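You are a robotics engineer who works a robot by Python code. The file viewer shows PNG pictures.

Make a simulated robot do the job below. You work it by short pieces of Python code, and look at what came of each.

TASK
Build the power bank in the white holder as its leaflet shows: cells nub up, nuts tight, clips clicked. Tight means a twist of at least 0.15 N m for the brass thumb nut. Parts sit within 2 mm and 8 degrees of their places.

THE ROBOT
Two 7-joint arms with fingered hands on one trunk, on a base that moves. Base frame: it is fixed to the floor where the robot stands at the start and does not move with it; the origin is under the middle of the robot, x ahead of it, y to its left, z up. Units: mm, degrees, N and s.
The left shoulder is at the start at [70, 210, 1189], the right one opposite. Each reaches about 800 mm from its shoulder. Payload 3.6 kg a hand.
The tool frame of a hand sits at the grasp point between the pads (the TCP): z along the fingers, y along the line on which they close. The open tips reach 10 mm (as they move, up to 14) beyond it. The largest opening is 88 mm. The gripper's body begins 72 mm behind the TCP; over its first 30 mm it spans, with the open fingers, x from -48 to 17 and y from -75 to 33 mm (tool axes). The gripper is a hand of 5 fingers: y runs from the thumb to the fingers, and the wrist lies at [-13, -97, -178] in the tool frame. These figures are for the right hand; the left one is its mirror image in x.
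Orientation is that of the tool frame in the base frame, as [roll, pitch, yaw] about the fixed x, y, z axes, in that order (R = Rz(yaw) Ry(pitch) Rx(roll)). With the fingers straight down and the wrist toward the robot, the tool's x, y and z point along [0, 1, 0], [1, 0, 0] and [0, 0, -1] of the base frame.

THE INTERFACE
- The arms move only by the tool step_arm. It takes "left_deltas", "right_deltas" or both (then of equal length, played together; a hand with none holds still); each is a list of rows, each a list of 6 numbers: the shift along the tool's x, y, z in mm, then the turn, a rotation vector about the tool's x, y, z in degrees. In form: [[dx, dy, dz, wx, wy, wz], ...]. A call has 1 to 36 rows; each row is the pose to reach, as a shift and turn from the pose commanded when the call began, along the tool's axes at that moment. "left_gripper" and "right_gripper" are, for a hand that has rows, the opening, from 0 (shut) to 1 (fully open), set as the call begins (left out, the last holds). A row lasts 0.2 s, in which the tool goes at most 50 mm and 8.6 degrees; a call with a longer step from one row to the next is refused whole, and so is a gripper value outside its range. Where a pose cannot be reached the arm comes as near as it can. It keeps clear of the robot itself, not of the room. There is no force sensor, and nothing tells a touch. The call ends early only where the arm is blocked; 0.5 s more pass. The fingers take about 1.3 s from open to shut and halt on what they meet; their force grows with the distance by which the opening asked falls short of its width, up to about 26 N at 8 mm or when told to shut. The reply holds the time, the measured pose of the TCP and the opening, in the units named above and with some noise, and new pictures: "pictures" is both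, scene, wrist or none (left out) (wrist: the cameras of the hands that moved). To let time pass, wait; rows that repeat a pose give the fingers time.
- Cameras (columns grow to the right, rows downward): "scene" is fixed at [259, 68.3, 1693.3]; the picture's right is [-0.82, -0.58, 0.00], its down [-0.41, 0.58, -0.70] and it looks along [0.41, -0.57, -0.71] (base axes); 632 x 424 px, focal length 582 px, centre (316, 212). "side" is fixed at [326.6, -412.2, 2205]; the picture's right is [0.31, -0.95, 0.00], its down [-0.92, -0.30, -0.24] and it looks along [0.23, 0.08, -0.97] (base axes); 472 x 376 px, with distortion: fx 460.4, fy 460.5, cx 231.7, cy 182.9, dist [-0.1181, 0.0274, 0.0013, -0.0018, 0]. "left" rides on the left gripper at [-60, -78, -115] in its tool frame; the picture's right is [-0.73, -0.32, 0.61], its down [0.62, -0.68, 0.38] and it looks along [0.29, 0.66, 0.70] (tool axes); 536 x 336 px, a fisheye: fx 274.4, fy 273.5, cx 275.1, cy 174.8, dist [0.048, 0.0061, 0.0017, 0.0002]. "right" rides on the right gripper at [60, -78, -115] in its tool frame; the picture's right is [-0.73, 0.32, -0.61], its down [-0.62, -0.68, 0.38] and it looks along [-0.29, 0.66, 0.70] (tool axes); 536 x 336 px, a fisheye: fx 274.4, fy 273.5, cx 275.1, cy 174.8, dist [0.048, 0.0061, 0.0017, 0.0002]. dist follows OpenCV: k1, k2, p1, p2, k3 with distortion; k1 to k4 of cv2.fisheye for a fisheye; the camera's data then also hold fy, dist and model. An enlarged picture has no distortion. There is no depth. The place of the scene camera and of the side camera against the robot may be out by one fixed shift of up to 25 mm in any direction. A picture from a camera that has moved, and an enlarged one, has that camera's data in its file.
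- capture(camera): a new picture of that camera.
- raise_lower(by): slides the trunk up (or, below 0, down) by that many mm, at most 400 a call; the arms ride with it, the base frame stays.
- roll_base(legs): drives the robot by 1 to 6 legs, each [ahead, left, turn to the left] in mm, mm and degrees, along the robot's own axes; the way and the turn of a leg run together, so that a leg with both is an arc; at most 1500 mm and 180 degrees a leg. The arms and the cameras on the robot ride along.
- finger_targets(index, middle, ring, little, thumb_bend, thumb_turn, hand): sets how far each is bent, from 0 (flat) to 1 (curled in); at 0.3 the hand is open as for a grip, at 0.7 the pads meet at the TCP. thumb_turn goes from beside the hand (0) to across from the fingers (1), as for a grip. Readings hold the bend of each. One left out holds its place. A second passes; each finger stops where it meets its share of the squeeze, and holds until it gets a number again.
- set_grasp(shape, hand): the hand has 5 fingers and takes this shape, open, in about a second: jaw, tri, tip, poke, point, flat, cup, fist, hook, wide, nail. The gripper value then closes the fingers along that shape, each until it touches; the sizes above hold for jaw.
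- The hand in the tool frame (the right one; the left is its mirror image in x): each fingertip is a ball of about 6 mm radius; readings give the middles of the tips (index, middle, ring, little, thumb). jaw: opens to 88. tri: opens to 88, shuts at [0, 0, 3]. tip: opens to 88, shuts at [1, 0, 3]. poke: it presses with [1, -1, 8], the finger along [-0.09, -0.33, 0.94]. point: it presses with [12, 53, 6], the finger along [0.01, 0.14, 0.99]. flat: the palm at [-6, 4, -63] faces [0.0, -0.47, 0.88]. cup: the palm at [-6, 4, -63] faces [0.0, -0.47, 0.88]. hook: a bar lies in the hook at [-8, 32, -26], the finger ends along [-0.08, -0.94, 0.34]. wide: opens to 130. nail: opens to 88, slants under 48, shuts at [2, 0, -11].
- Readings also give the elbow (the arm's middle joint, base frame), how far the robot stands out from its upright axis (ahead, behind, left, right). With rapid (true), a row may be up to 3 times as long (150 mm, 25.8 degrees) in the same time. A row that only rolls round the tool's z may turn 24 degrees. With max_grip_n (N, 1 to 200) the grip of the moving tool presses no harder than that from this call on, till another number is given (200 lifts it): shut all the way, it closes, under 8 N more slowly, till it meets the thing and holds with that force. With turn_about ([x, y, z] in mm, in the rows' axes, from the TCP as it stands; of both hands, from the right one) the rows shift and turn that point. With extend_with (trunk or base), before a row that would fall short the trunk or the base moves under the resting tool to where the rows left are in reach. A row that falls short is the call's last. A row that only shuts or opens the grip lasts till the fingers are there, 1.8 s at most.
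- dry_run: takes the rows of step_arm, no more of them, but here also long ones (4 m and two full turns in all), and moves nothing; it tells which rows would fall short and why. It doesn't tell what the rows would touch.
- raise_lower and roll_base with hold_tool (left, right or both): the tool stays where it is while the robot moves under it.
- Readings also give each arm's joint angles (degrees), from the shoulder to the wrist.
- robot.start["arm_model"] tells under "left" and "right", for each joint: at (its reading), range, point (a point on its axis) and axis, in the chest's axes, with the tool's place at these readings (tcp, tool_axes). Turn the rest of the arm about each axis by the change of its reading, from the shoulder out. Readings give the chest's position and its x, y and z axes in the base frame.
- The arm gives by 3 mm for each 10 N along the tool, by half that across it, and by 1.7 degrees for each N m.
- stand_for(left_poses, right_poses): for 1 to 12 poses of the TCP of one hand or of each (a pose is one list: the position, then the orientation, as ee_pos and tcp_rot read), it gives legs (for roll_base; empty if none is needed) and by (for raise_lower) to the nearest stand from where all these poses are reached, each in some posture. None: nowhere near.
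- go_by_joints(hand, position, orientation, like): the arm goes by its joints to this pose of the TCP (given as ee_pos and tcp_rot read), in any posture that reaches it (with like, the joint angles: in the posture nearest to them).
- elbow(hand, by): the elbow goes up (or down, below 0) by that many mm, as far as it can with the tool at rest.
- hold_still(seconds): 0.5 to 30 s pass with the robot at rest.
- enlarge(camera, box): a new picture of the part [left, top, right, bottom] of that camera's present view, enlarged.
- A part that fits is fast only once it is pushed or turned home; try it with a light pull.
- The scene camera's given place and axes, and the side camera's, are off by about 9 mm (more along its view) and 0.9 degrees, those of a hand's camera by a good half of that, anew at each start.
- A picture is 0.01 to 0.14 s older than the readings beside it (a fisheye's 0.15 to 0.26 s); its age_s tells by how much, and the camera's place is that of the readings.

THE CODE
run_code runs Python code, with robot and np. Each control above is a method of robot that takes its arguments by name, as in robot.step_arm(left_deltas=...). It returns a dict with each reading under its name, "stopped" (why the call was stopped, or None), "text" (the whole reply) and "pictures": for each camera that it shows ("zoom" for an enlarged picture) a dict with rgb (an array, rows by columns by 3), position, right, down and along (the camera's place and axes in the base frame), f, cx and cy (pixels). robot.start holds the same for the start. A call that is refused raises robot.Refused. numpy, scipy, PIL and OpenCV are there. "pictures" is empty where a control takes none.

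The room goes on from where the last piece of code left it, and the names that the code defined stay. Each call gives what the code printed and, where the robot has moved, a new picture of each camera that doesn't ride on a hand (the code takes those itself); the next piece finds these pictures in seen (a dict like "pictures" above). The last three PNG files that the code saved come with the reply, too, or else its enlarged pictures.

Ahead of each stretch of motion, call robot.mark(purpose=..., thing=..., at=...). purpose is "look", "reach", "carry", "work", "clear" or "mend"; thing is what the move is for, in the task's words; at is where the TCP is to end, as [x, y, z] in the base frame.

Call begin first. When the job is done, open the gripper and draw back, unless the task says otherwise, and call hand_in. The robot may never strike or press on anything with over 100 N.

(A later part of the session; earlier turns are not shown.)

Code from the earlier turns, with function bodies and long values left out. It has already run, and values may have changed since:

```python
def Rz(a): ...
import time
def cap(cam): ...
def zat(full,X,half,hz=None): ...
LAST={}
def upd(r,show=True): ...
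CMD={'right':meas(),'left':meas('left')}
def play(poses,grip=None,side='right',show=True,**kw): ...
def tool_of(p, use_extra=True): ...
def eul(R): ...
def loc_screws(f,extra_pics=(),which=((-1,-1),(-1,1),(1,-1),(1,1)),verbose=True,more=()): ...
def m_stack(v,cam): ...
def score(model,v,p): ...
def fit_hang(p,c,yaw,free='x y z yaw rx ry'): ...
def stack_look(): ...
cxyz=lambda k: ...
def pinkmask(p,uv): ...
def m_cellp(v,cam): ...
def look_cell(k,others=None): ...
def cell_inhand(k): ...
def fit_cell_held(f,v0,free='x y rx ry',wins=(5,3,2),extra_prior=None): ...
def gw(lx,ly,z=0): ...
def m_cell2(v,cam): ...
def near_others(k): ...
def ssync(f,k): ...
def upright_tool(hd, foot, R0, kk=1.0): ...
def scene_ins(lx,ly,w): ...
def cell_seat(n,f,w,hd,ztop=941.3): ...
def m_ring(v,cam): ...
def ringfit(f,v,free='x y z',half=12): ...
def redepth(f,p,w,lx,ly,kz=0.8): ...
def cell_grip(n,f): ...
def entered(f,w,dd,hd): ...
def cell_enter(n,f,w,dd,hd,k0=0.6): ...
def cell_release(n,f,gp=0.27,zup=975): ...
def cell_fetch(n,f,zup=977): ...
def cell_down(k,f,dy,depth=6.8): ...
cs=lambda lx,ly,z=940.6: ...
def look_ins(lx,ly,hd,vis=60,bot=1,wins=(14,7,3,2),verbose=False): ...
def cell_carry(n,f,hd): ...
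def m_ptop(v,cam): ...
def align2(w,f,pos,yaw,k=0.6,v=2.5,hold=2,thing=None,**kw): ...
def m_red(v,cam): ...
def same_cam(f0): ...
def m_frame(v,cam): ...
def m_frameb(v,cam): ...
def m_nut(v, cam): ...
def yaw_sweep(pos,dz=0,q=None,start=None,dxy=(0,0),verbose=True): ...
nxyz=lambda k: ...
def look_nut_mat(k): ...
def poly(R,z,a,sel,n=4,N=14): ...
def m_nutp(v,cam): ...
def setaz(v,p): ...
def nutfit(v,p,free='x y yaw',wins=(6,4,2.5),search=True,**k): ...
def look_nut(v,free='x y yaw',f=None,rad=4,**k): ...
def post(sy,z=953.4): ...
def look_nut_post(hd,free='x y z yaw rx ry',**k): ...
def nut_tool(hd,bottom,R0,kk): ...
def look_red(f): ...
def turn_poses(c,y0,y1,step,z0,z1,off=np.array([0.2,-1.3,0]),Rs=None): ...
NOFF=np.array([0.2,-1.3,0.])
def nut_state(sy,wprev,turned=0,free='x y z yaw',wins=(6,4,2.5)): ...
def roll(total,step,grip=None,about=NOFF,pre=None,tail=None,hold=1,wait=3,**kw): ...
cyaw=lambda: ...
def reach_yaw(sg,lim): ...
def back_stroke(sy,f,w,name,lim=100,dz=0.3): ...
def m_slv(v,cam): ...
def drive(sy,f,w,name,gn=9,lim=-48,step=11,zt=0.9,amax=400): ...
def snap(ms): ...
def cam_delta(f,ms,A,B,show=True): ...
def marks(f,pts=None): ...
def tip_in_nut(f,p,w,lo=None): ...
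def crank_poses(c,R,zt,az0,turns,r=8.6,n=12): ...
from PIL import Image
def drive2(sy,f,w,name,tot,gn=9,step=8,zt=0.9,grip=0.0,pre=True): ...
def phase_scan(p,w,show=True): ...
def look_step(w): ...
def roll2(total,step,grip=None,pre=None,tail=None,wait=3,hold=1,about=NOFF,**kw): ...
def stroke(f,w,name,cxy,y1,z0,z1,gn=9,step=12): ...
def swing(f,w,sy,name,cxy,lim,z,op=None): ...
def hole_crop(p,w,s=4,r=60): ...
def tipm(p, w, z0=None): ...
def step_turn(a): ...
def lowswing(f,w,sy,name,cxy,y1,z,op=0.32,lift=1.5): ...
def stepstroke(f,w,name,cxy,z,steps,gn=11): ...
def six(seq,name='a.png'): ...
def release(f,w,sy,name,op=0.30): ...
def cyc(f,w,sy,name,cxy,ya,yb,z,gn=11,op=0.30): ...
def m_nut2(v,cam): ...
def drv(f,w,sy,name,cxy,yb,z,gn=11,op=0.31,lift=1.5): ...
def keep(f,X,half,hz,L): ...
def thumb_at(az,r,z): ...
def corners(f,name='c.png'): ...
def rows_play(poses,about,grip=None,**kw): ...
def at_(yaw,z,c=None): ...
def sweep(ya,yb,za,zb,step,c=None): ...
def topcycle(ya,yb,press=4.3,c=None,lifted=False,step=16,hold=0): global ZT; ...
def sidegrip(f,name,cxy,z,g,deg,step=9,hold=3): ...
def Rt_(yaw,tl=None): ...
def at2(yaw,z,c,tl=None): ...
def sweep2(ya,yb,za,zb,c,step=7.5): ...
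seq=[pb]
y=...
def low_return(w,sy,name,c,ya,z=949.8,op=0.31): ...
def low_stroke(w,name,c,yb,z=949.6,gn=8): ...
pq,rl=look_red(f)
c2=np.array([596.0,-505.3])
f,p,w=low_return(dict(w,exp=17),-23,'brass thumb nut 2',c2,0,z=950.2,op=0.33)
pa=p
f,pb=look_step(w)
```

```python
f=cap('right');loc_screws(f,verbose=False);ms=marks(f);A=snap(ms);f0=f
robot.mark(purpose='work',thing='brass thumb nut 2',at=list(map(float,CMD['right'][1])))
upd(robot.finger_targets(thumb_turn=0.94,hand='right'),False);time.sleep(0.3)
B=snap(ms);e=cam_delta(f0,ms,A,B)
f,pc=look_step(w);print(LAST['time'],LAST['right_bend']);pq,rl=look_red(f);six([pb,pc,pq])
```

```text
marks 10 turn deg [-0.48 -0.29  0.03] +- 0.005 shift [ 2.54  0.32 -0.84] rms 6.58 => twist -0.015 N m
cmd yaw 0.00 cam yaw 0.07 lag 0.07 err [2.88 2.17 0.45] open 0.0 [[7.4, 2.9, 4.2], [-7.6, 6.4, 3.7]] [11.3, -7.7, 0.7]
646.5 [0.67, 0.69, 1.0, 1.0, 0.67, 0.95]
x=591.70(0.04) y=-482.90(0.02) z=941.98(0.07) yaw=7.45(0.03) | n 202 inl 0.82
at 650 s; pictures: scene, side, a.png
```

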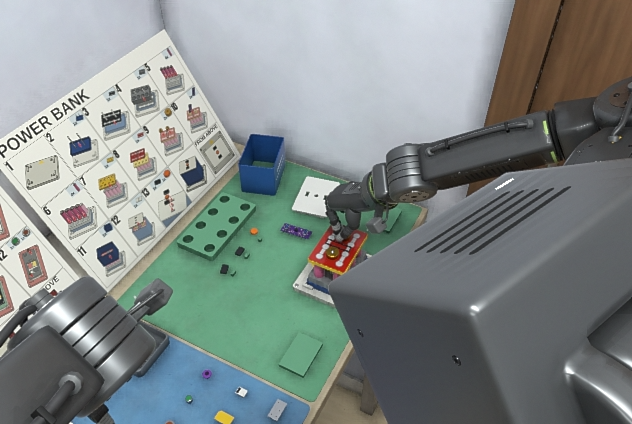

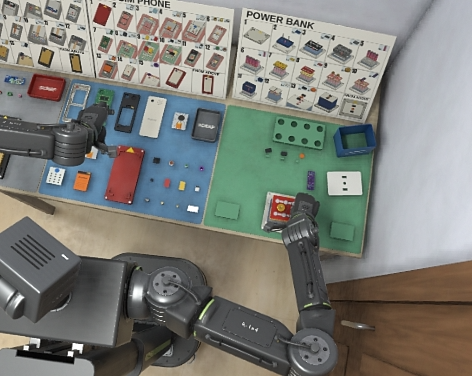

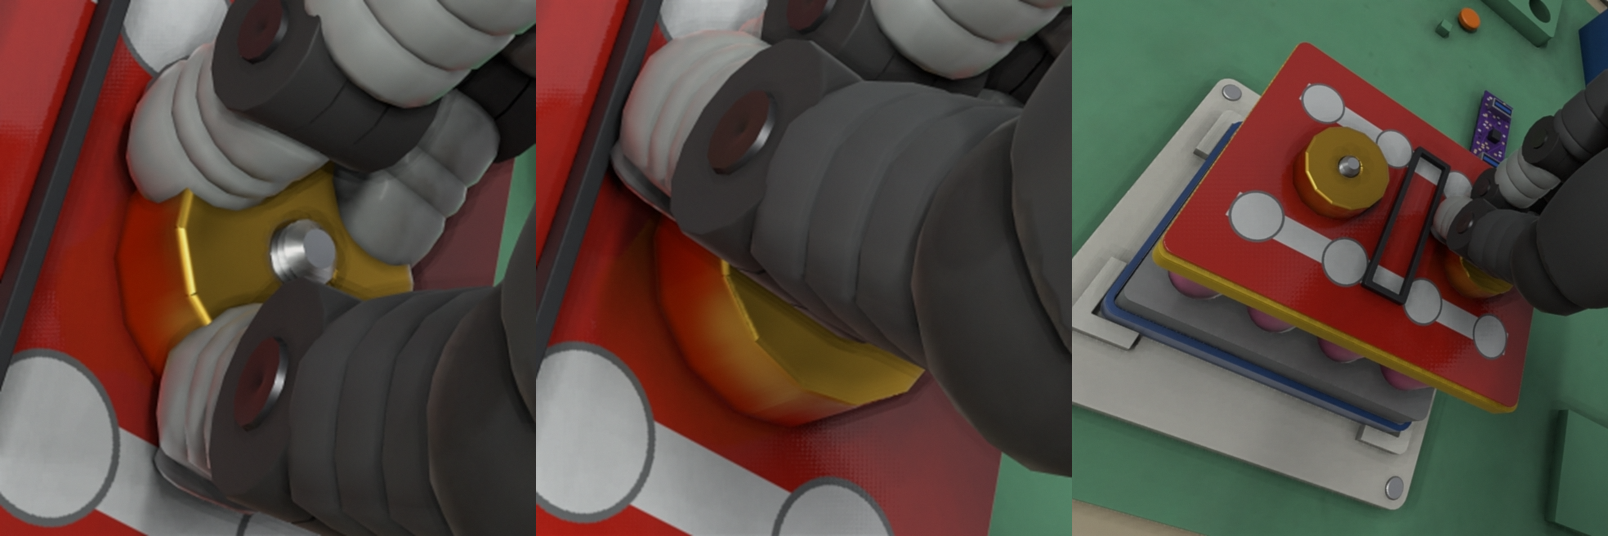

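```python
robot.mark(purpose='mend',thing='brass thumb nut 2',at=list(map(float,at2(0,962,c2)[1])))
upd(robot.finger_targets(index=0.55,middle=0.55,thumb_bend=0.52,hand='right'),False);print(LAST['right_fingertips'],LAST['right_bend'])
play([at2(0,z,c2) for z in(953,958,963,963)],show=False)
f,p,w2=nut_state(-23,w,6);print('turned',w['yaw']-w2['yaw'],tipm(p,w2),LAST['right_fingertips']);w=dict(w2);pq,rl=look_red(f);six([p,pq,pq])
```

```text
[[7.3, 10.0, 4.3], [-9.3, 17.5, 2.6], [-21.3, -4.1, -54.7], [-32.0, -3.7, -58.8], [7.7, -28.2, 2.7]] [0.61, 0.6, 1.0, 1.0, 0.55, 0.95]
x=595.87(0.07) y=-505.39(0.04) z=950.48(0.10) yaw=-251.53(0.39) | n 63 inl 0.92
   nut in tool [[ 0.72 -2.91 10.75]] open 32.0
   t 652.9 screws 3 tool [ 598.5  -506.09  961.3 ] yaw 0.04 err [ 1.28 -0.59 -1.73] | tip over nut 2.10 (0.08) q [ 60. 117. -88. 125.  57. -28.  43.]
turned 5.618756732711148 (np.float64(2.0593685755579827), np.float64(0.061165111112346966), np.float64(2.989838812106483)) [[5.4, 19.5, 6.2], [-9.3, 22.0, 3.3], [-20.4, -3.1, -54.9], [-31.3, -4.9, -58.9], [6.6, -26.6, 2.7]]
x=593.27(0.04) y=-482.34(0.02) z=941.80(0.07) yaw=7.58(0.03) | n 200 inl 0.81
at 653 s; pictures: scene, side, a.png
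```

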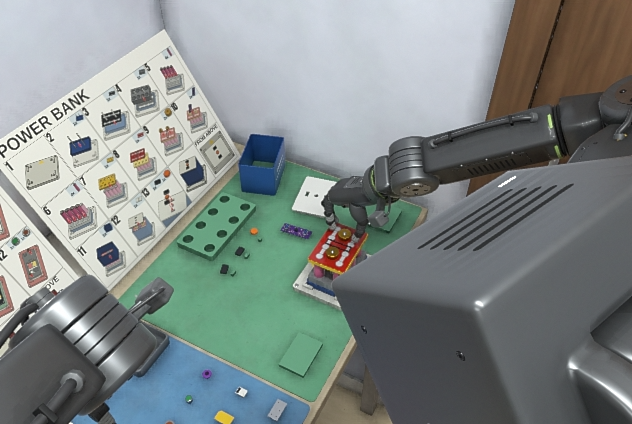

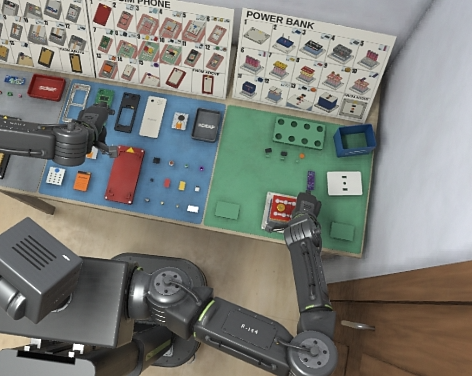

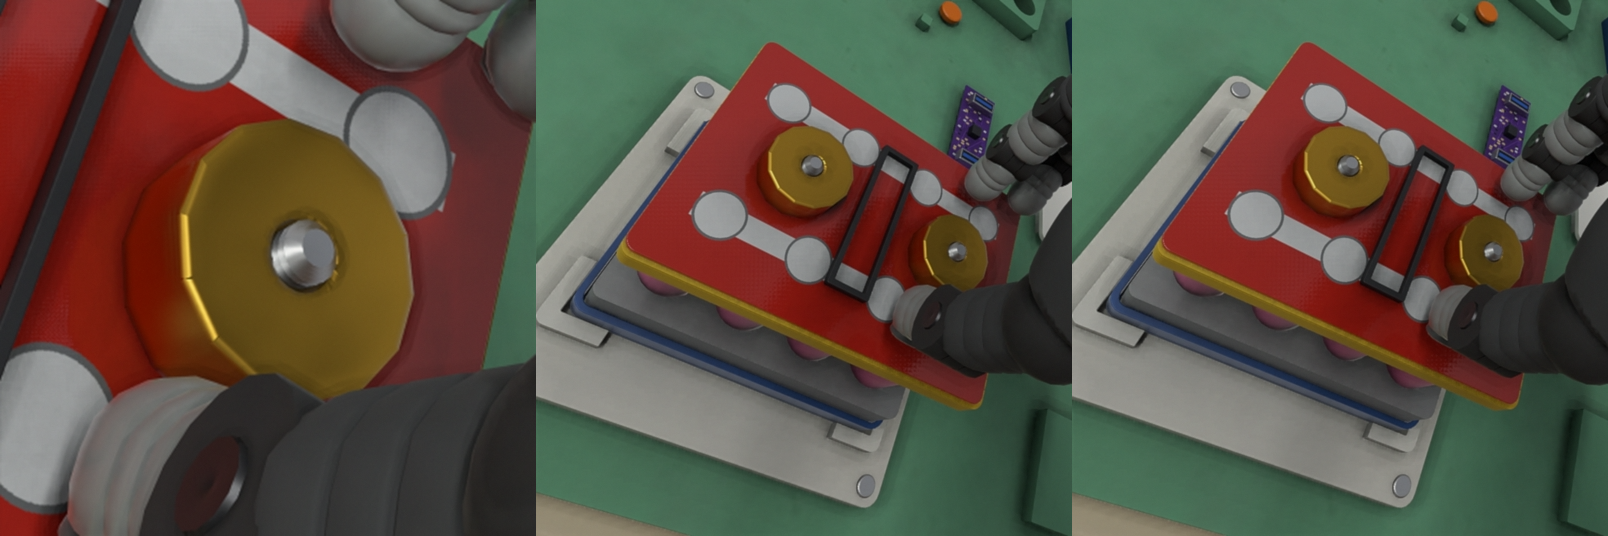

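```python
c2=np.array([595.4,-505.5])
robot.mark(purpose='work',thing='brass thumb nut 2',at=list(map(float,at2(14,950,c2)[1])))
ps=[at2(0,962,c2),at2(6,961,c2),at2(12,958,c2),at2(14,954,c2),at2(14,951.5,c2),at2(14,950.8,c2),at2(14,950.8,c2)]
play(ps,grip=0.31,show=False)
f,p,w2=nut_state(-23,w,0);print(w['yaw']-w2['yaw'],LAST['right_fingertips'],LAST['right_bend']);w=dict(w2);pa=p;six([p])
```

```text
x=595.72(0.08) y=-505.27(0.03) z=950.45(0.10) yaw=-252.74(0.43) | n 62 inl 0.82
   nut in tool [[ 0.29 -0.87  0.93]] open 29.5
   t 654.5 screws 2 tool [ 596.61 -505.35  951.4 ] yaw 13.80 err [-0.02  0.05  0.56] | tip over nut 2.06 (0.08) q [ 47. 116. -82. 119.  86. -15.   6.]
1.2043656419793365 [[7.7, 19.8, 3.2], [-7.5, 19.9, 3.0], [-21.2, -6.0, -46.5], [-31.1, -7.4, -51.8], [-0.5, -21.3, 2.6]] [0.58, 0.58, 0.95, 0.96, 0.55, 1.0]
at 656 s; pictures: scene, side, a.png
```

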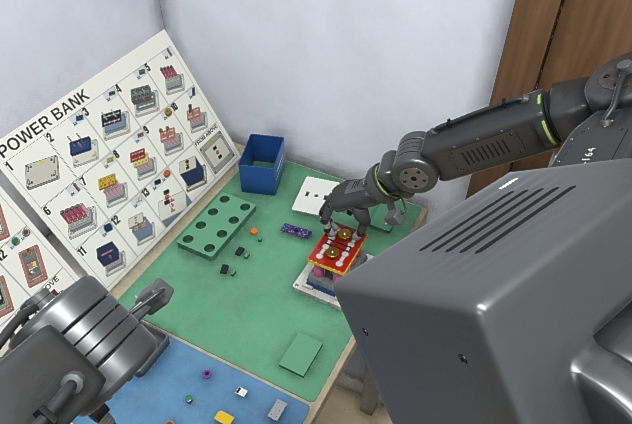

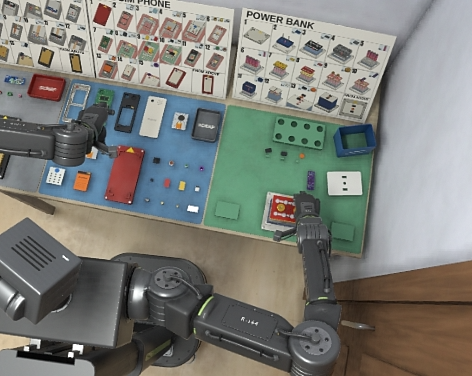

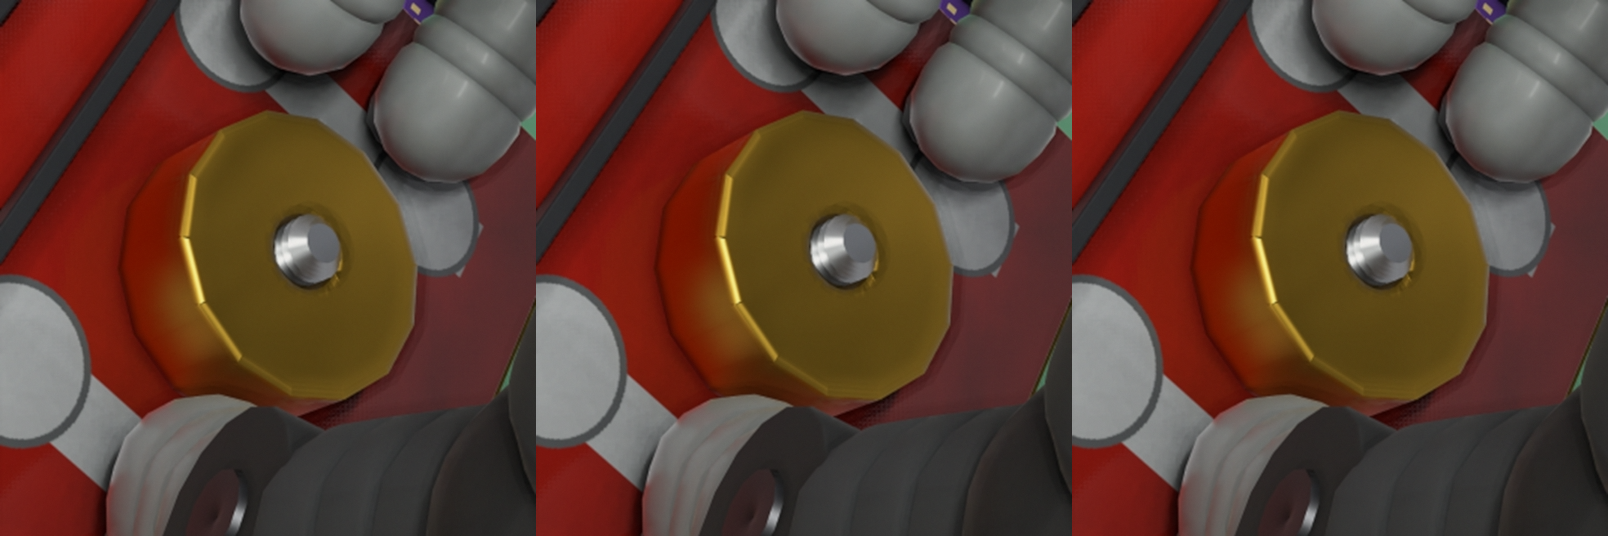

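```python
def hard_twist(w,name,c,y0,z=950.0,a1=14,a2=10,tt_=0.965):
    robot.mark(purpose='work',thing=name,at=list(map(float,at2(y0-a1-a2,z,c)[1])))
    ps=[at2(y0,z+0.4,c)]*4+sweep2(y0,y0-a1,z,z,c);play(ps,grip=0.0,max_grip_n=9,show=False);print(LAST['time'],LAST['right_ee_pos'],LAST['right_opening'],LAST['right_fingertips'])
    if LAST['right_ee_pos'][2]-CMD['right'][1][2]<4:
        upd(robot.finger_targets(thumb_turn=tt_,hand='right'),False);print(LAST['time'],LAST['right_ee_pos'],LAST['right_opening'],LAST['right_fingertips'])
        ps=sweep2(y0-a1,y0-a1-a2,z,z,c);play(ps+[ps[-1]]*2,show=False)
    f=cap('right');loc_screws(f,verbose=False);p=zat(f,np.array([w['x'],w['y'],w['z']-3]),17,5);p['extra']=f['extra'];Rt,tt=tool_of(f)
    print(LAST['time'],'lag %.2f'%((eul(Rt)[2]-90+180)%360-180-cyaw()),'err',(tt-CMD['right'][1]).round(2),LAST['right_opening'],LAST['right_fingertips'],LAST['right_bend']);return f,p
f,pb=hard_twist(w,'brass thumb nut 2',c2,14);pq,rl=look_red(f);six([pa,pb,pq])
```

```text
658.7 [595.9, -504.6, 951.6] 6.2 [[8.3, 5.8, 2.8], [-7.7, 8.3, 2.7], [-19.6, -6.1, -51.9], [-31.3, -7.3, -57.1], [-1.0, -11.8, 1.7]]
660.2 [597.2, -502.5, 952.7] 0.1 [[6.8, 4.3, 3.0], [-8.1, 7.3, 3.2], [-20.9, -4.6, -53.9], [-31.0, -6.0, -57.8], [10.7, -0.8, -1.1]]
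661.4 lag 0.35 err [0.91 4.18 1.12] 0.1 [[6.8, 4.3, 3.0], [-8.1, 9.3, 2.9], [-20.9, -4.6, -53.9], [-31.0, -6.0, -57.8], [9.3, -0.7, -0.4]] [0.71, 0.68, 1.0, 1.0, 0.75, 0.97]
x=593.33(0.03) y=-482.49(0.02) z=941.60(0.06) yaw=7.45(0.03) | n 201 inl 0.84
at 661 s; pictures: scene, side, a.png
```

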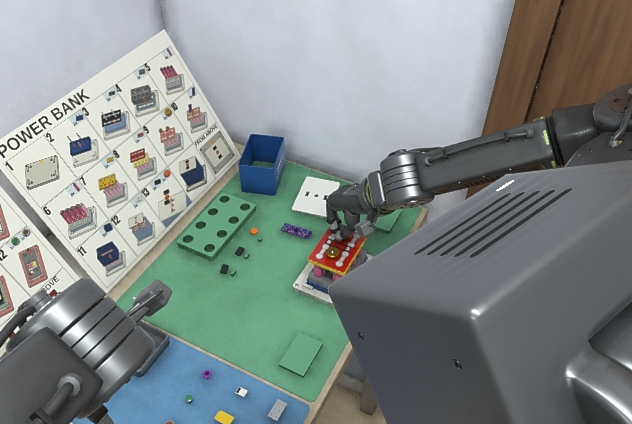

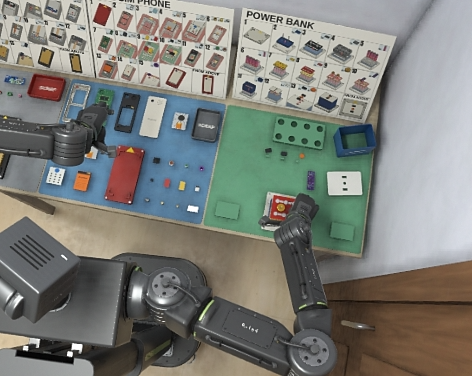

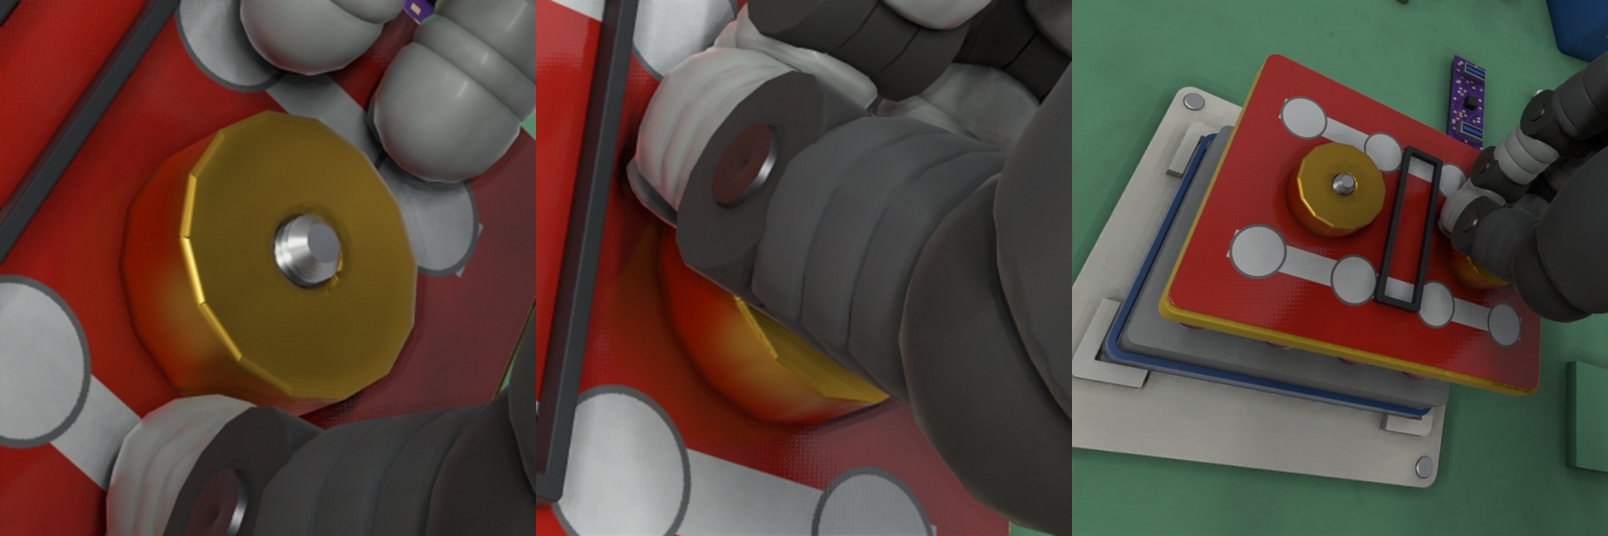

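```python
robot.mark(purpose='mend',thing='brass thumb nut 2',at=list(map(float,at2(14,956,c2)[1])))
upd(robot.finger_targets(index=0.56,middle=0.56,thumb_bend=0.50,hand='right'),False);print(LAST['right_fingertips'],LAST['right_bend'])
ps=[at2(-10,953,c2),at2(-10,956,c2),at2(-6,957,c2),at2(1,957,c2),at2(8,956,c2),at2(14,954,c2),at2(14,952,c2),at2(14,951.2,c2),at2(14,951.2,c2)]
play(ps,grip=0.33,show=False)
f,p,w2=nut_state(-23,w,0);print(w['yaw']-w2['yaw'],tipm(p,w2),tipm(pa,w),LAST['right_fingertips']);pq,rl=look_red(f)
Image.fromarray(np.hstack([hole_crop(pa,w)[0],hole_crop(p,w2)[0]])).save('b.png');six([pa,p,pq])
```

```text
[[8.1, 9.8, 3.1], [-6.5, 20.1, 3.2], [-20.9, -4.6, -53.9], [-31.0, -6.0, -57.8], [9.7, -16.0, -1.5]] [0.67, 0.57, 1.0, 1.0, 0.53, 0.95]
x=595.95(0.08) y=-505.30(0.03) z=950.25(0.10) yaw=-252.73(0.43) | n 60 inl 0.80
   nut in tool [[-0.05 -0.63  1.35]] open 29.9
   t 665.2 screws 2 tool [ 596.52 -505.11  951.61] yaw 13.62 err [-0.11  0.29  0.37] | tip over nut 2.03 (0.02) q [ 45. 116. -81. 119.  84. -14.   9.]
-0.005567628653494694 (np.float64(2.0376691509382), np.float64(0.06477731387029802), np.float64(3.0104576074999922)) (np.float64(2.0322813524223875), np.float64(0.04819557261070549), np.float64(3.0036508840429073)) [[7.9, 19.5, 2.7], [-8.1, 20.7, 2.5], [-21.3, -6.2, -49.4], [-31.3, -7.6, -53.8], [3.1, -18.6, 1.3]]
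x=593.15(0.05) y=-482.34(0.02) z=941.78(0.07) yaw=7.38(0.04) | n 188 inl 0.76
at 667 s; pictures: scene, side, b.png, a.png
```

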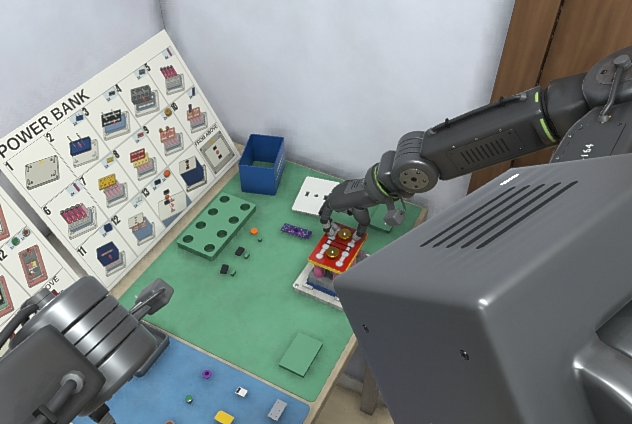

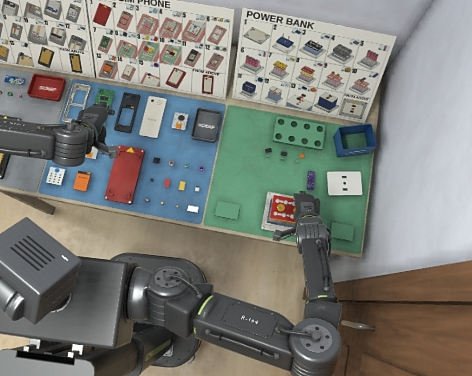

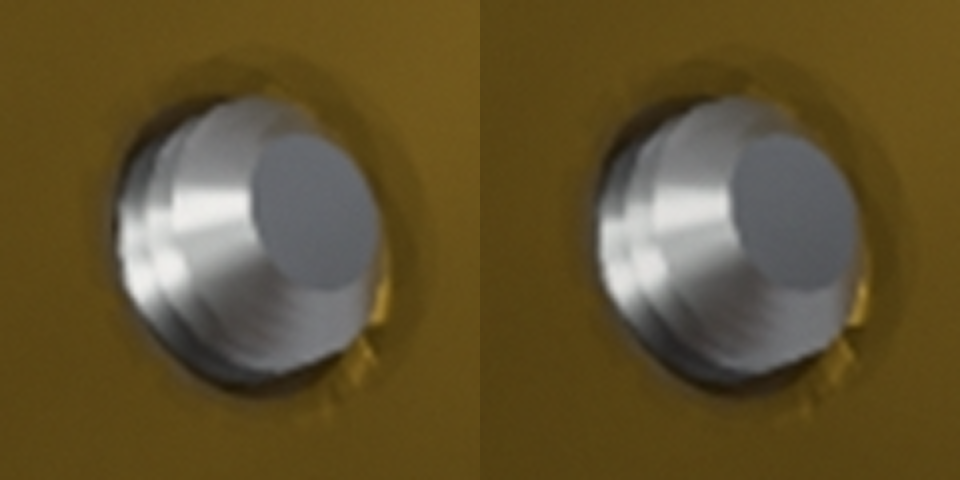

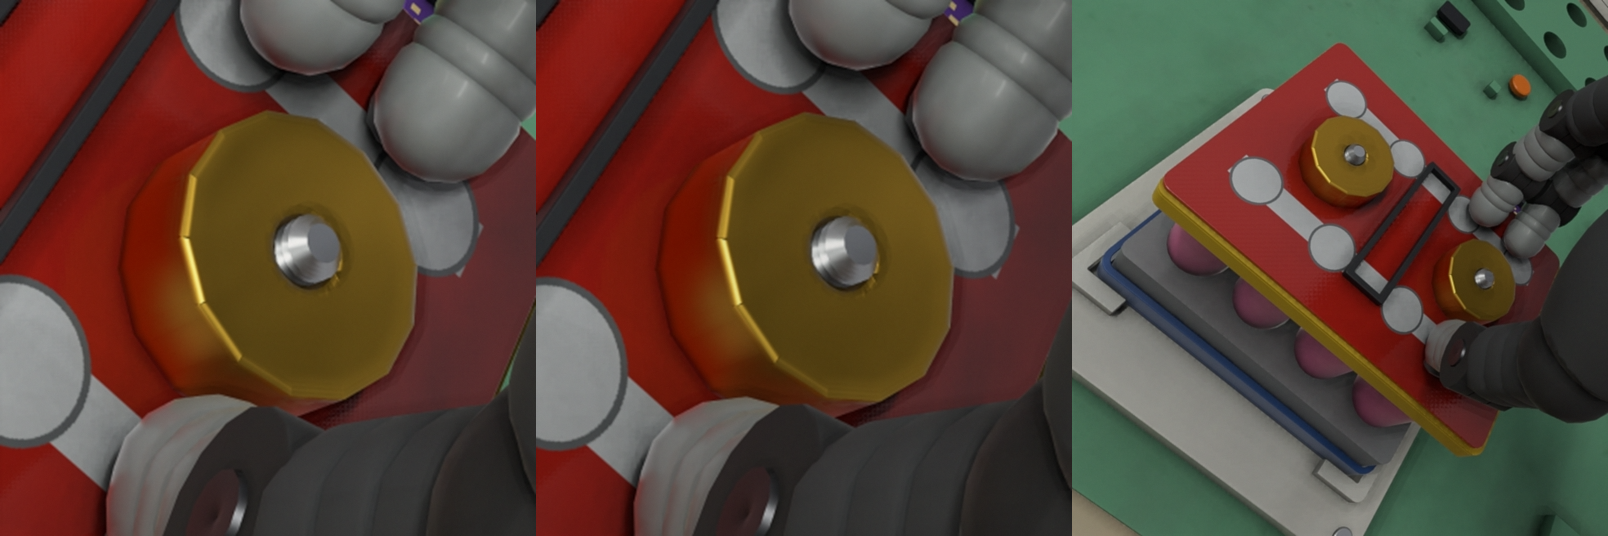

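```python
w=dict(w2);pa=p
def mod_twist(w,name,c,y0,y1,z=949.8,g=0.10):
    robot.mark(purpose='work',thing=name,at=list(map(float,at2(y1,z,c)[1])))
    ps=[at2(y0,z+0.5,c)]*2+[at2(y0,z,c)]*2+sweep2(y0,y1,z,z,c);play(ps+[ps[-1]]*2,grip=g,max_grip_n=200,show=False)
    f=cap('right');loc_screws(f,verbose=False);p=zat(f,np.array([w['x'],w['y'],w['z']-3]),17,5);p['extra']=f['extra'];Rt,tt=tool_of(f)
    print(LAST['time'],'lag %.2f'%((eul(Rt)[2]-90+180)%360-180-cyaw()),'err',(tt-CMD['right'][1]).round(2),LAST['right_opening'],LAST['right_fingertips'],LAST['right_bend']);return f,p
f,pb=mod_twist(w,'brass thumb nut 2',c2,14,-10);ms=marks(f);A=snap(ms);pq,rl=look_red(f);six([pa,pb,pq])
```

```text
670.6 lag -0.15 err [0.17 0.1  1.82] 8.8 [[7.1, 12.2, 4.4], [-8.8, 10.0, 3.9], [-20.9, -6.5, -48.3], [-29.7, -5.9, -54.7], [-1.3, -13.4, 2.5]] [0.64, 0.66, 0.96, 0.98, 0.66, 1.0]
x=592.87(0.03) y=-485.06(0.02) z=941.59(0.06) yaw=7.45(0.03) | n 186 inl 0.92
at 672 s; pictures: scene, side, a.png
```

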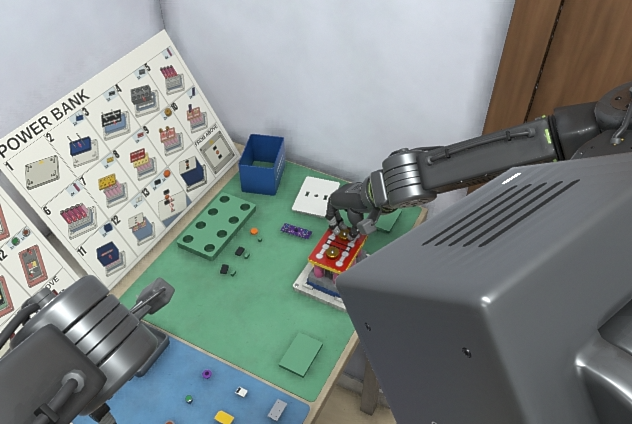

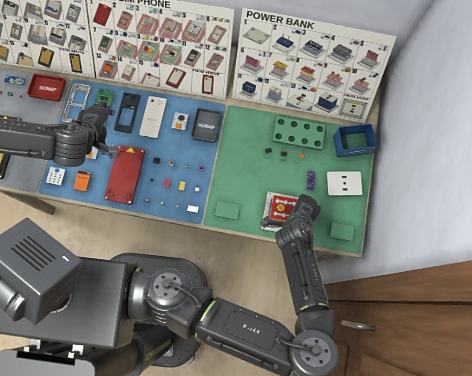

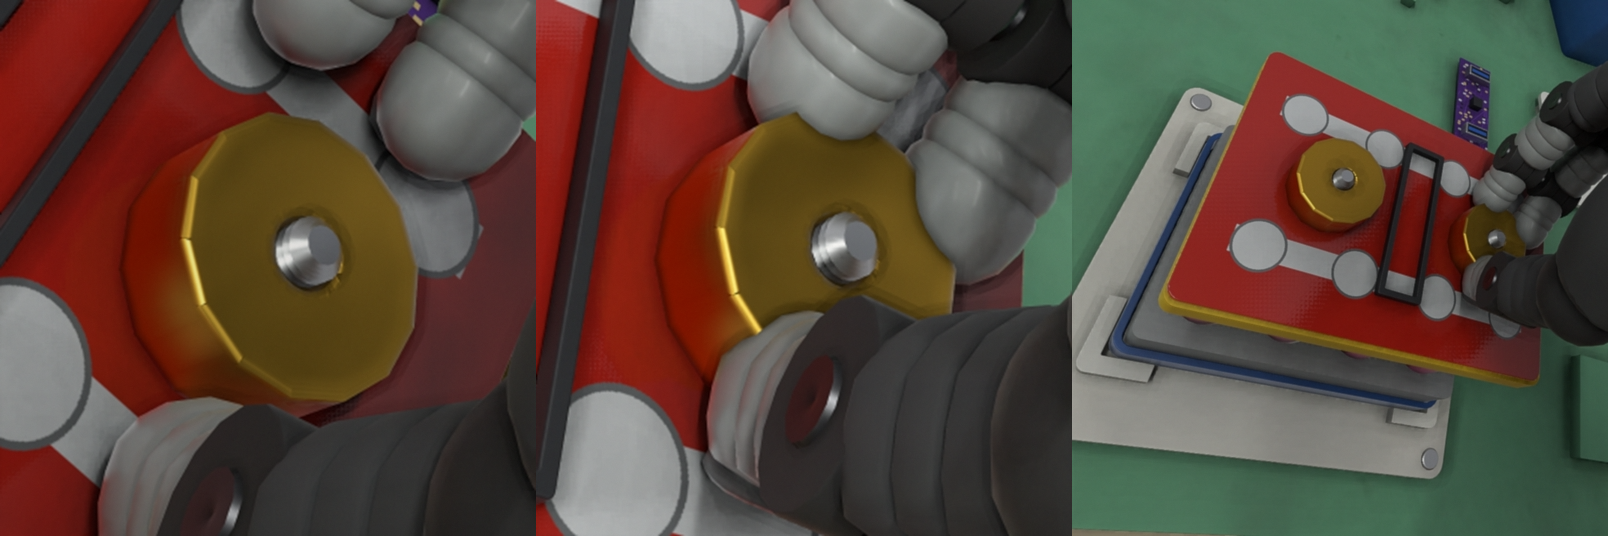

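```python
r=robot.step_arm(right_deltas=[[0,0,0,0,0,0]],right_gripper=0.31);upd(r,False)
B=snap(ms);e=cam_delta(f,ms,A,B)
TL=0.0
upd(robot.elbow(hand='right',by=-70)) if False else None
print(LAST['right_joint angles'],LAST['right_elbow'])
f,p,w2=nut_state(-23,w,0);print(w['yaw']-w2['yaw']);w=dict(w2);pq,rl=look_red(f);corners(f)
```

```text
marks 10 turn deg [-0.02  0.32  0.06] +- 0.004 shift [-0.11  1.99  0.47] rms 5.37 => twist -0.033 N m
[64.5, 114.9, -93.7, 126.8, 43.6, -35.4, 62.2] [249.9, -581.9, 1268.6]
x=595.65(0.06) y=-505.33(0.06) z=950.58(0.10) yaw=-253.00(0.42) | n 64 inl 0.75
   nut in tool [[-0.57 -0.76  0.78]] open 26.9
   t 672.7 screws 3 tool [ 596.47 -504.9   951.38] yaw -10.04 err [-0.1   1.01  1.54] | tip over nut 2.01 (0.10) q [ 64. 115. -94. 127.  44. -35.  62.]
0.2620911803049353
x=593.05(0.03) y=-482.54(0.02) z=941.86(0.07) yaw=7.54(0.04) | n 185 inl 0.82
at 674 s; pictures: scene, side, c.png
```

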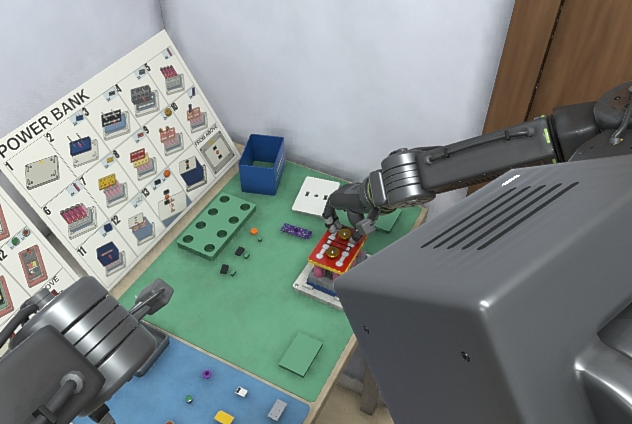

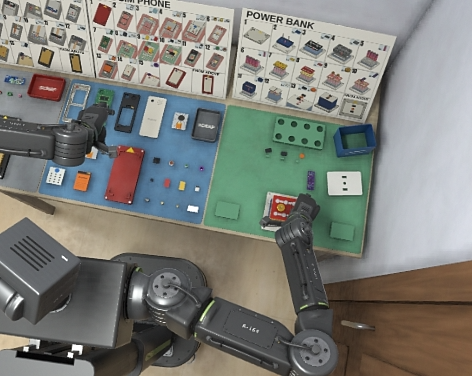

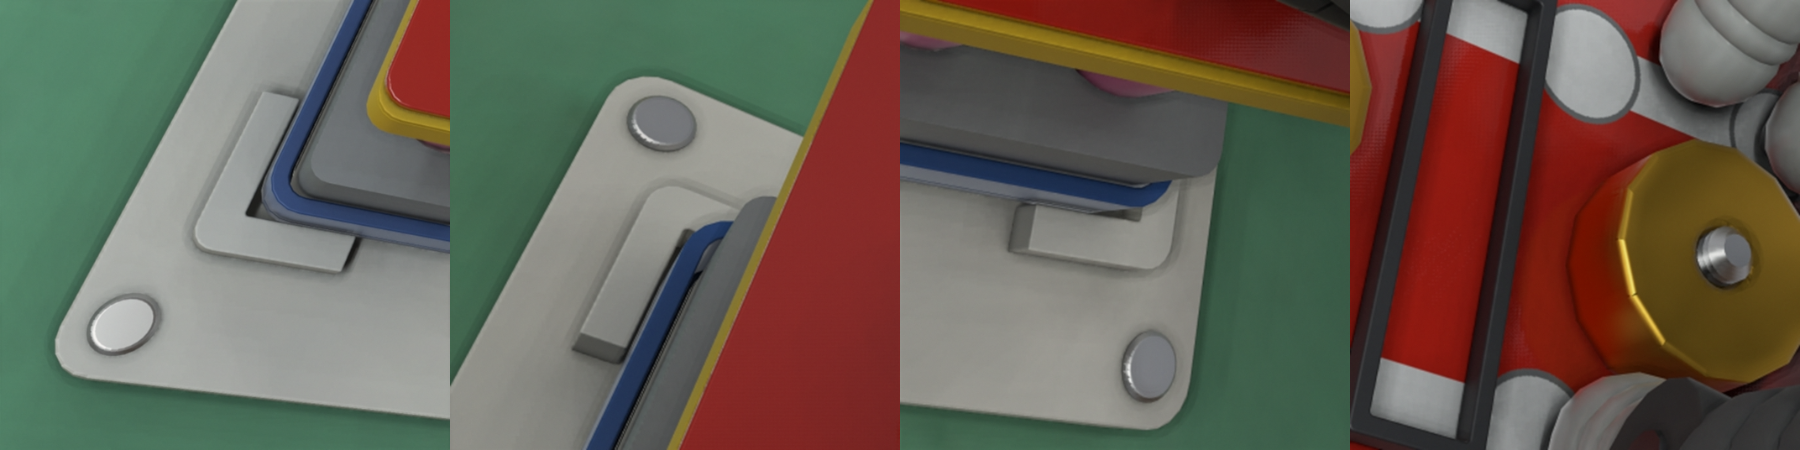

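```python
c2=np.array([595.5,-505.6])
robot.mark(purpose='work',thing='brass thumb nut 2',at=list(map(float,at2(20,950,c2)[1])))
play([at2(-10,953.5,c2),at2(-10,953.5,c2)],grip=0.36,show=False)
upd(robot.elbow(hand='right',by=-75))
ps=sweep2(-10,20,953.5,952.5,c2,8)+[at2(20,950.8,c2)]*3;play(ps,show=False)
f,p,w2=nut_state(-23,w,0);print(w['yaw']-w2['yaw'],tipm(p,w2));w=dict(w2);pa=p;six([p])
```

```text
t 676.7 stop None pos [596.2, -506.3, 953.4] rot [179.9, 0.0, 80.0] open 31.7 q [96.9, 118.0, -113.0, 126.6, 51.4, -49.0, 44.5] elbow [224.9, -580.7, 1196.7] chest z 1223.4
x=595.99(0.07) y=-505.40(0.02) z=950.23(0.09) yaw=-252.87(0.38) | n 67 inl 0.82
   nut in tool [[-0.55 -0.86  1.01]] open 31.8
   t 678.4 screws 2 tool [ 596.6  -504.59  951.23] yaw 19.91 err [-0.19  0.75  0.43] | tip over nut 2.20 (0.03) q [  92.  117. -109.  116.   88.  -38.  -11.]
-0.12162552586590891 (np.float64(2.1511547526474715), np.float64(0.020942125085046368), np.float64(3.008491529801711))
at 680 s; pictures: scene, side, a.png
```

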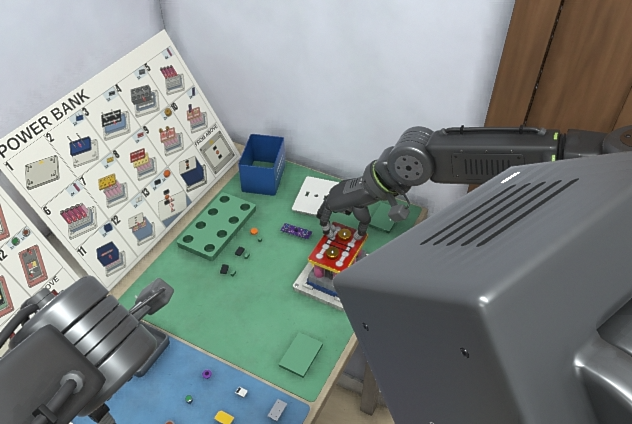

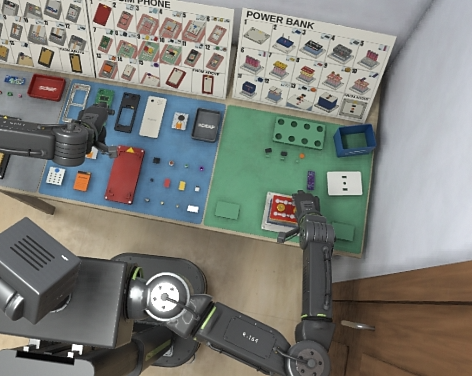

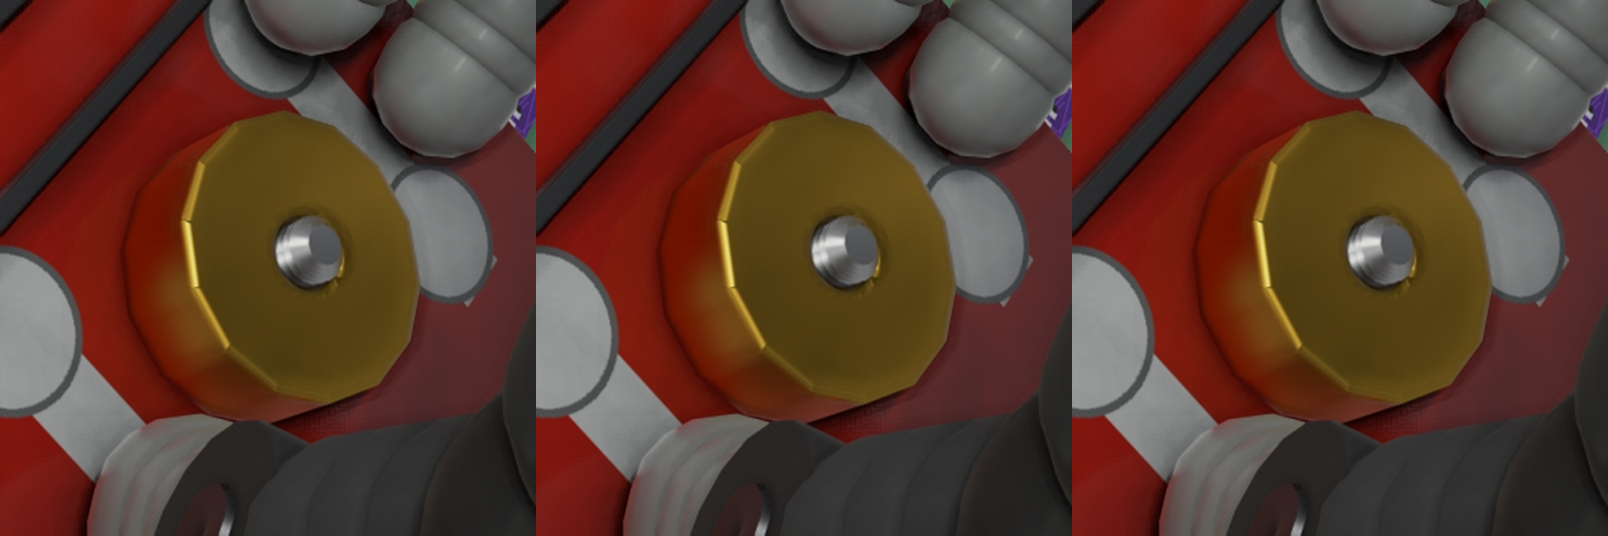

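```python
def brisk(w,name,sy,c,y0,tot=40,z=950.7,gn=10,dz=-1.0):
    R0,t0=CMD['right'];d=at2(y0,z,c)[1]-t0;robot.mark(purpose='work',thing=name,at=list(map(float,t0+d)))
    a=list(map(float,R0.T@d));b=list(map(float,R0.T@(d+[0,0,dz])))
    rows=[a+[0,0,0.]]*5+[b+[0,0,0.]]+[b+[0,0,tot/2],b+[0,0,float(tot)]]
    r=robot.step_arm(right_deltas=rows,right_gripper=0.0,max_grip_n=gn,turn_about=list(map(float,NOFF)),pictures='wrist');upd(r,False)
    R=R0@Rz(tot);CMD['right']=(R,t0+R0@NOFF+d+[0,0,dz]-R@NOFF)
    print(LAST['time'],LAST['right_ee_pos'],LAST['right_tcp_rot'],LAST['right_opening'],LAST['right_fingertips']);im=r['pictures']['right']['rgb']
    R0,t0=CMD['right'];play([(R0,t0+[0,0,1]),(R0,t0+[0,0,2]),(R0,t0+[0,0,3]),(R0,t0+[0,0,3])],grip=0.33,show=False)
    f,p,w2=nut_state(sy,w,0);print('turned',w['yaw']-w2['yaw'],tipm(p,w2));return f,p,w2,dict(rgb=im[130:330,170:370])
f,p,w2,pb=brisk(w,'brass thumb nut 2',-23,c2+[0.1,-0.3],20);pq,rl=look_red(f);six([pa,pb,p]);corners(f)
```

```text
682.2 [596.4, -506.2, 951.1] [-180.0, -0.2, 70.1] 2.7 [[8.8, 4.9, 4.4], [-7.3, 7.9, 3.2], [-21.0, -6.2, -49.4], [-30.0, -6.7, -54.6], [-3.1, -12.4, 2.2]]
x=595.72(0.05) y=-505.33(0.06) z=950.43(0.10) yaw=-243.98(0.42) | n 61 inl 0.80
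   nut in tool [[ 0.64 -1.43  1.15]] open 30.6
   t 684.2 screws 3 tool [ 596.85 -506.43  951.57] yaw -19.96 err [ 0.09  0.1  -1.13] | tip over nut 2.18 (0.01) q [  98.  117. -114.  128.   45.  -56.   59.]
turned -8.896773499876758 (np.float64(2.15596814618209), np.float64(0.029964880170827043), np.float64(2.9989772684065183))
x=593.21(0.03) y=-482.52(0.02) z=941.61(0.07) yaw=7.78(0.03) | n 181 inl 0.85
at 687 s; pictures: scene, side, a.png, c.png
```

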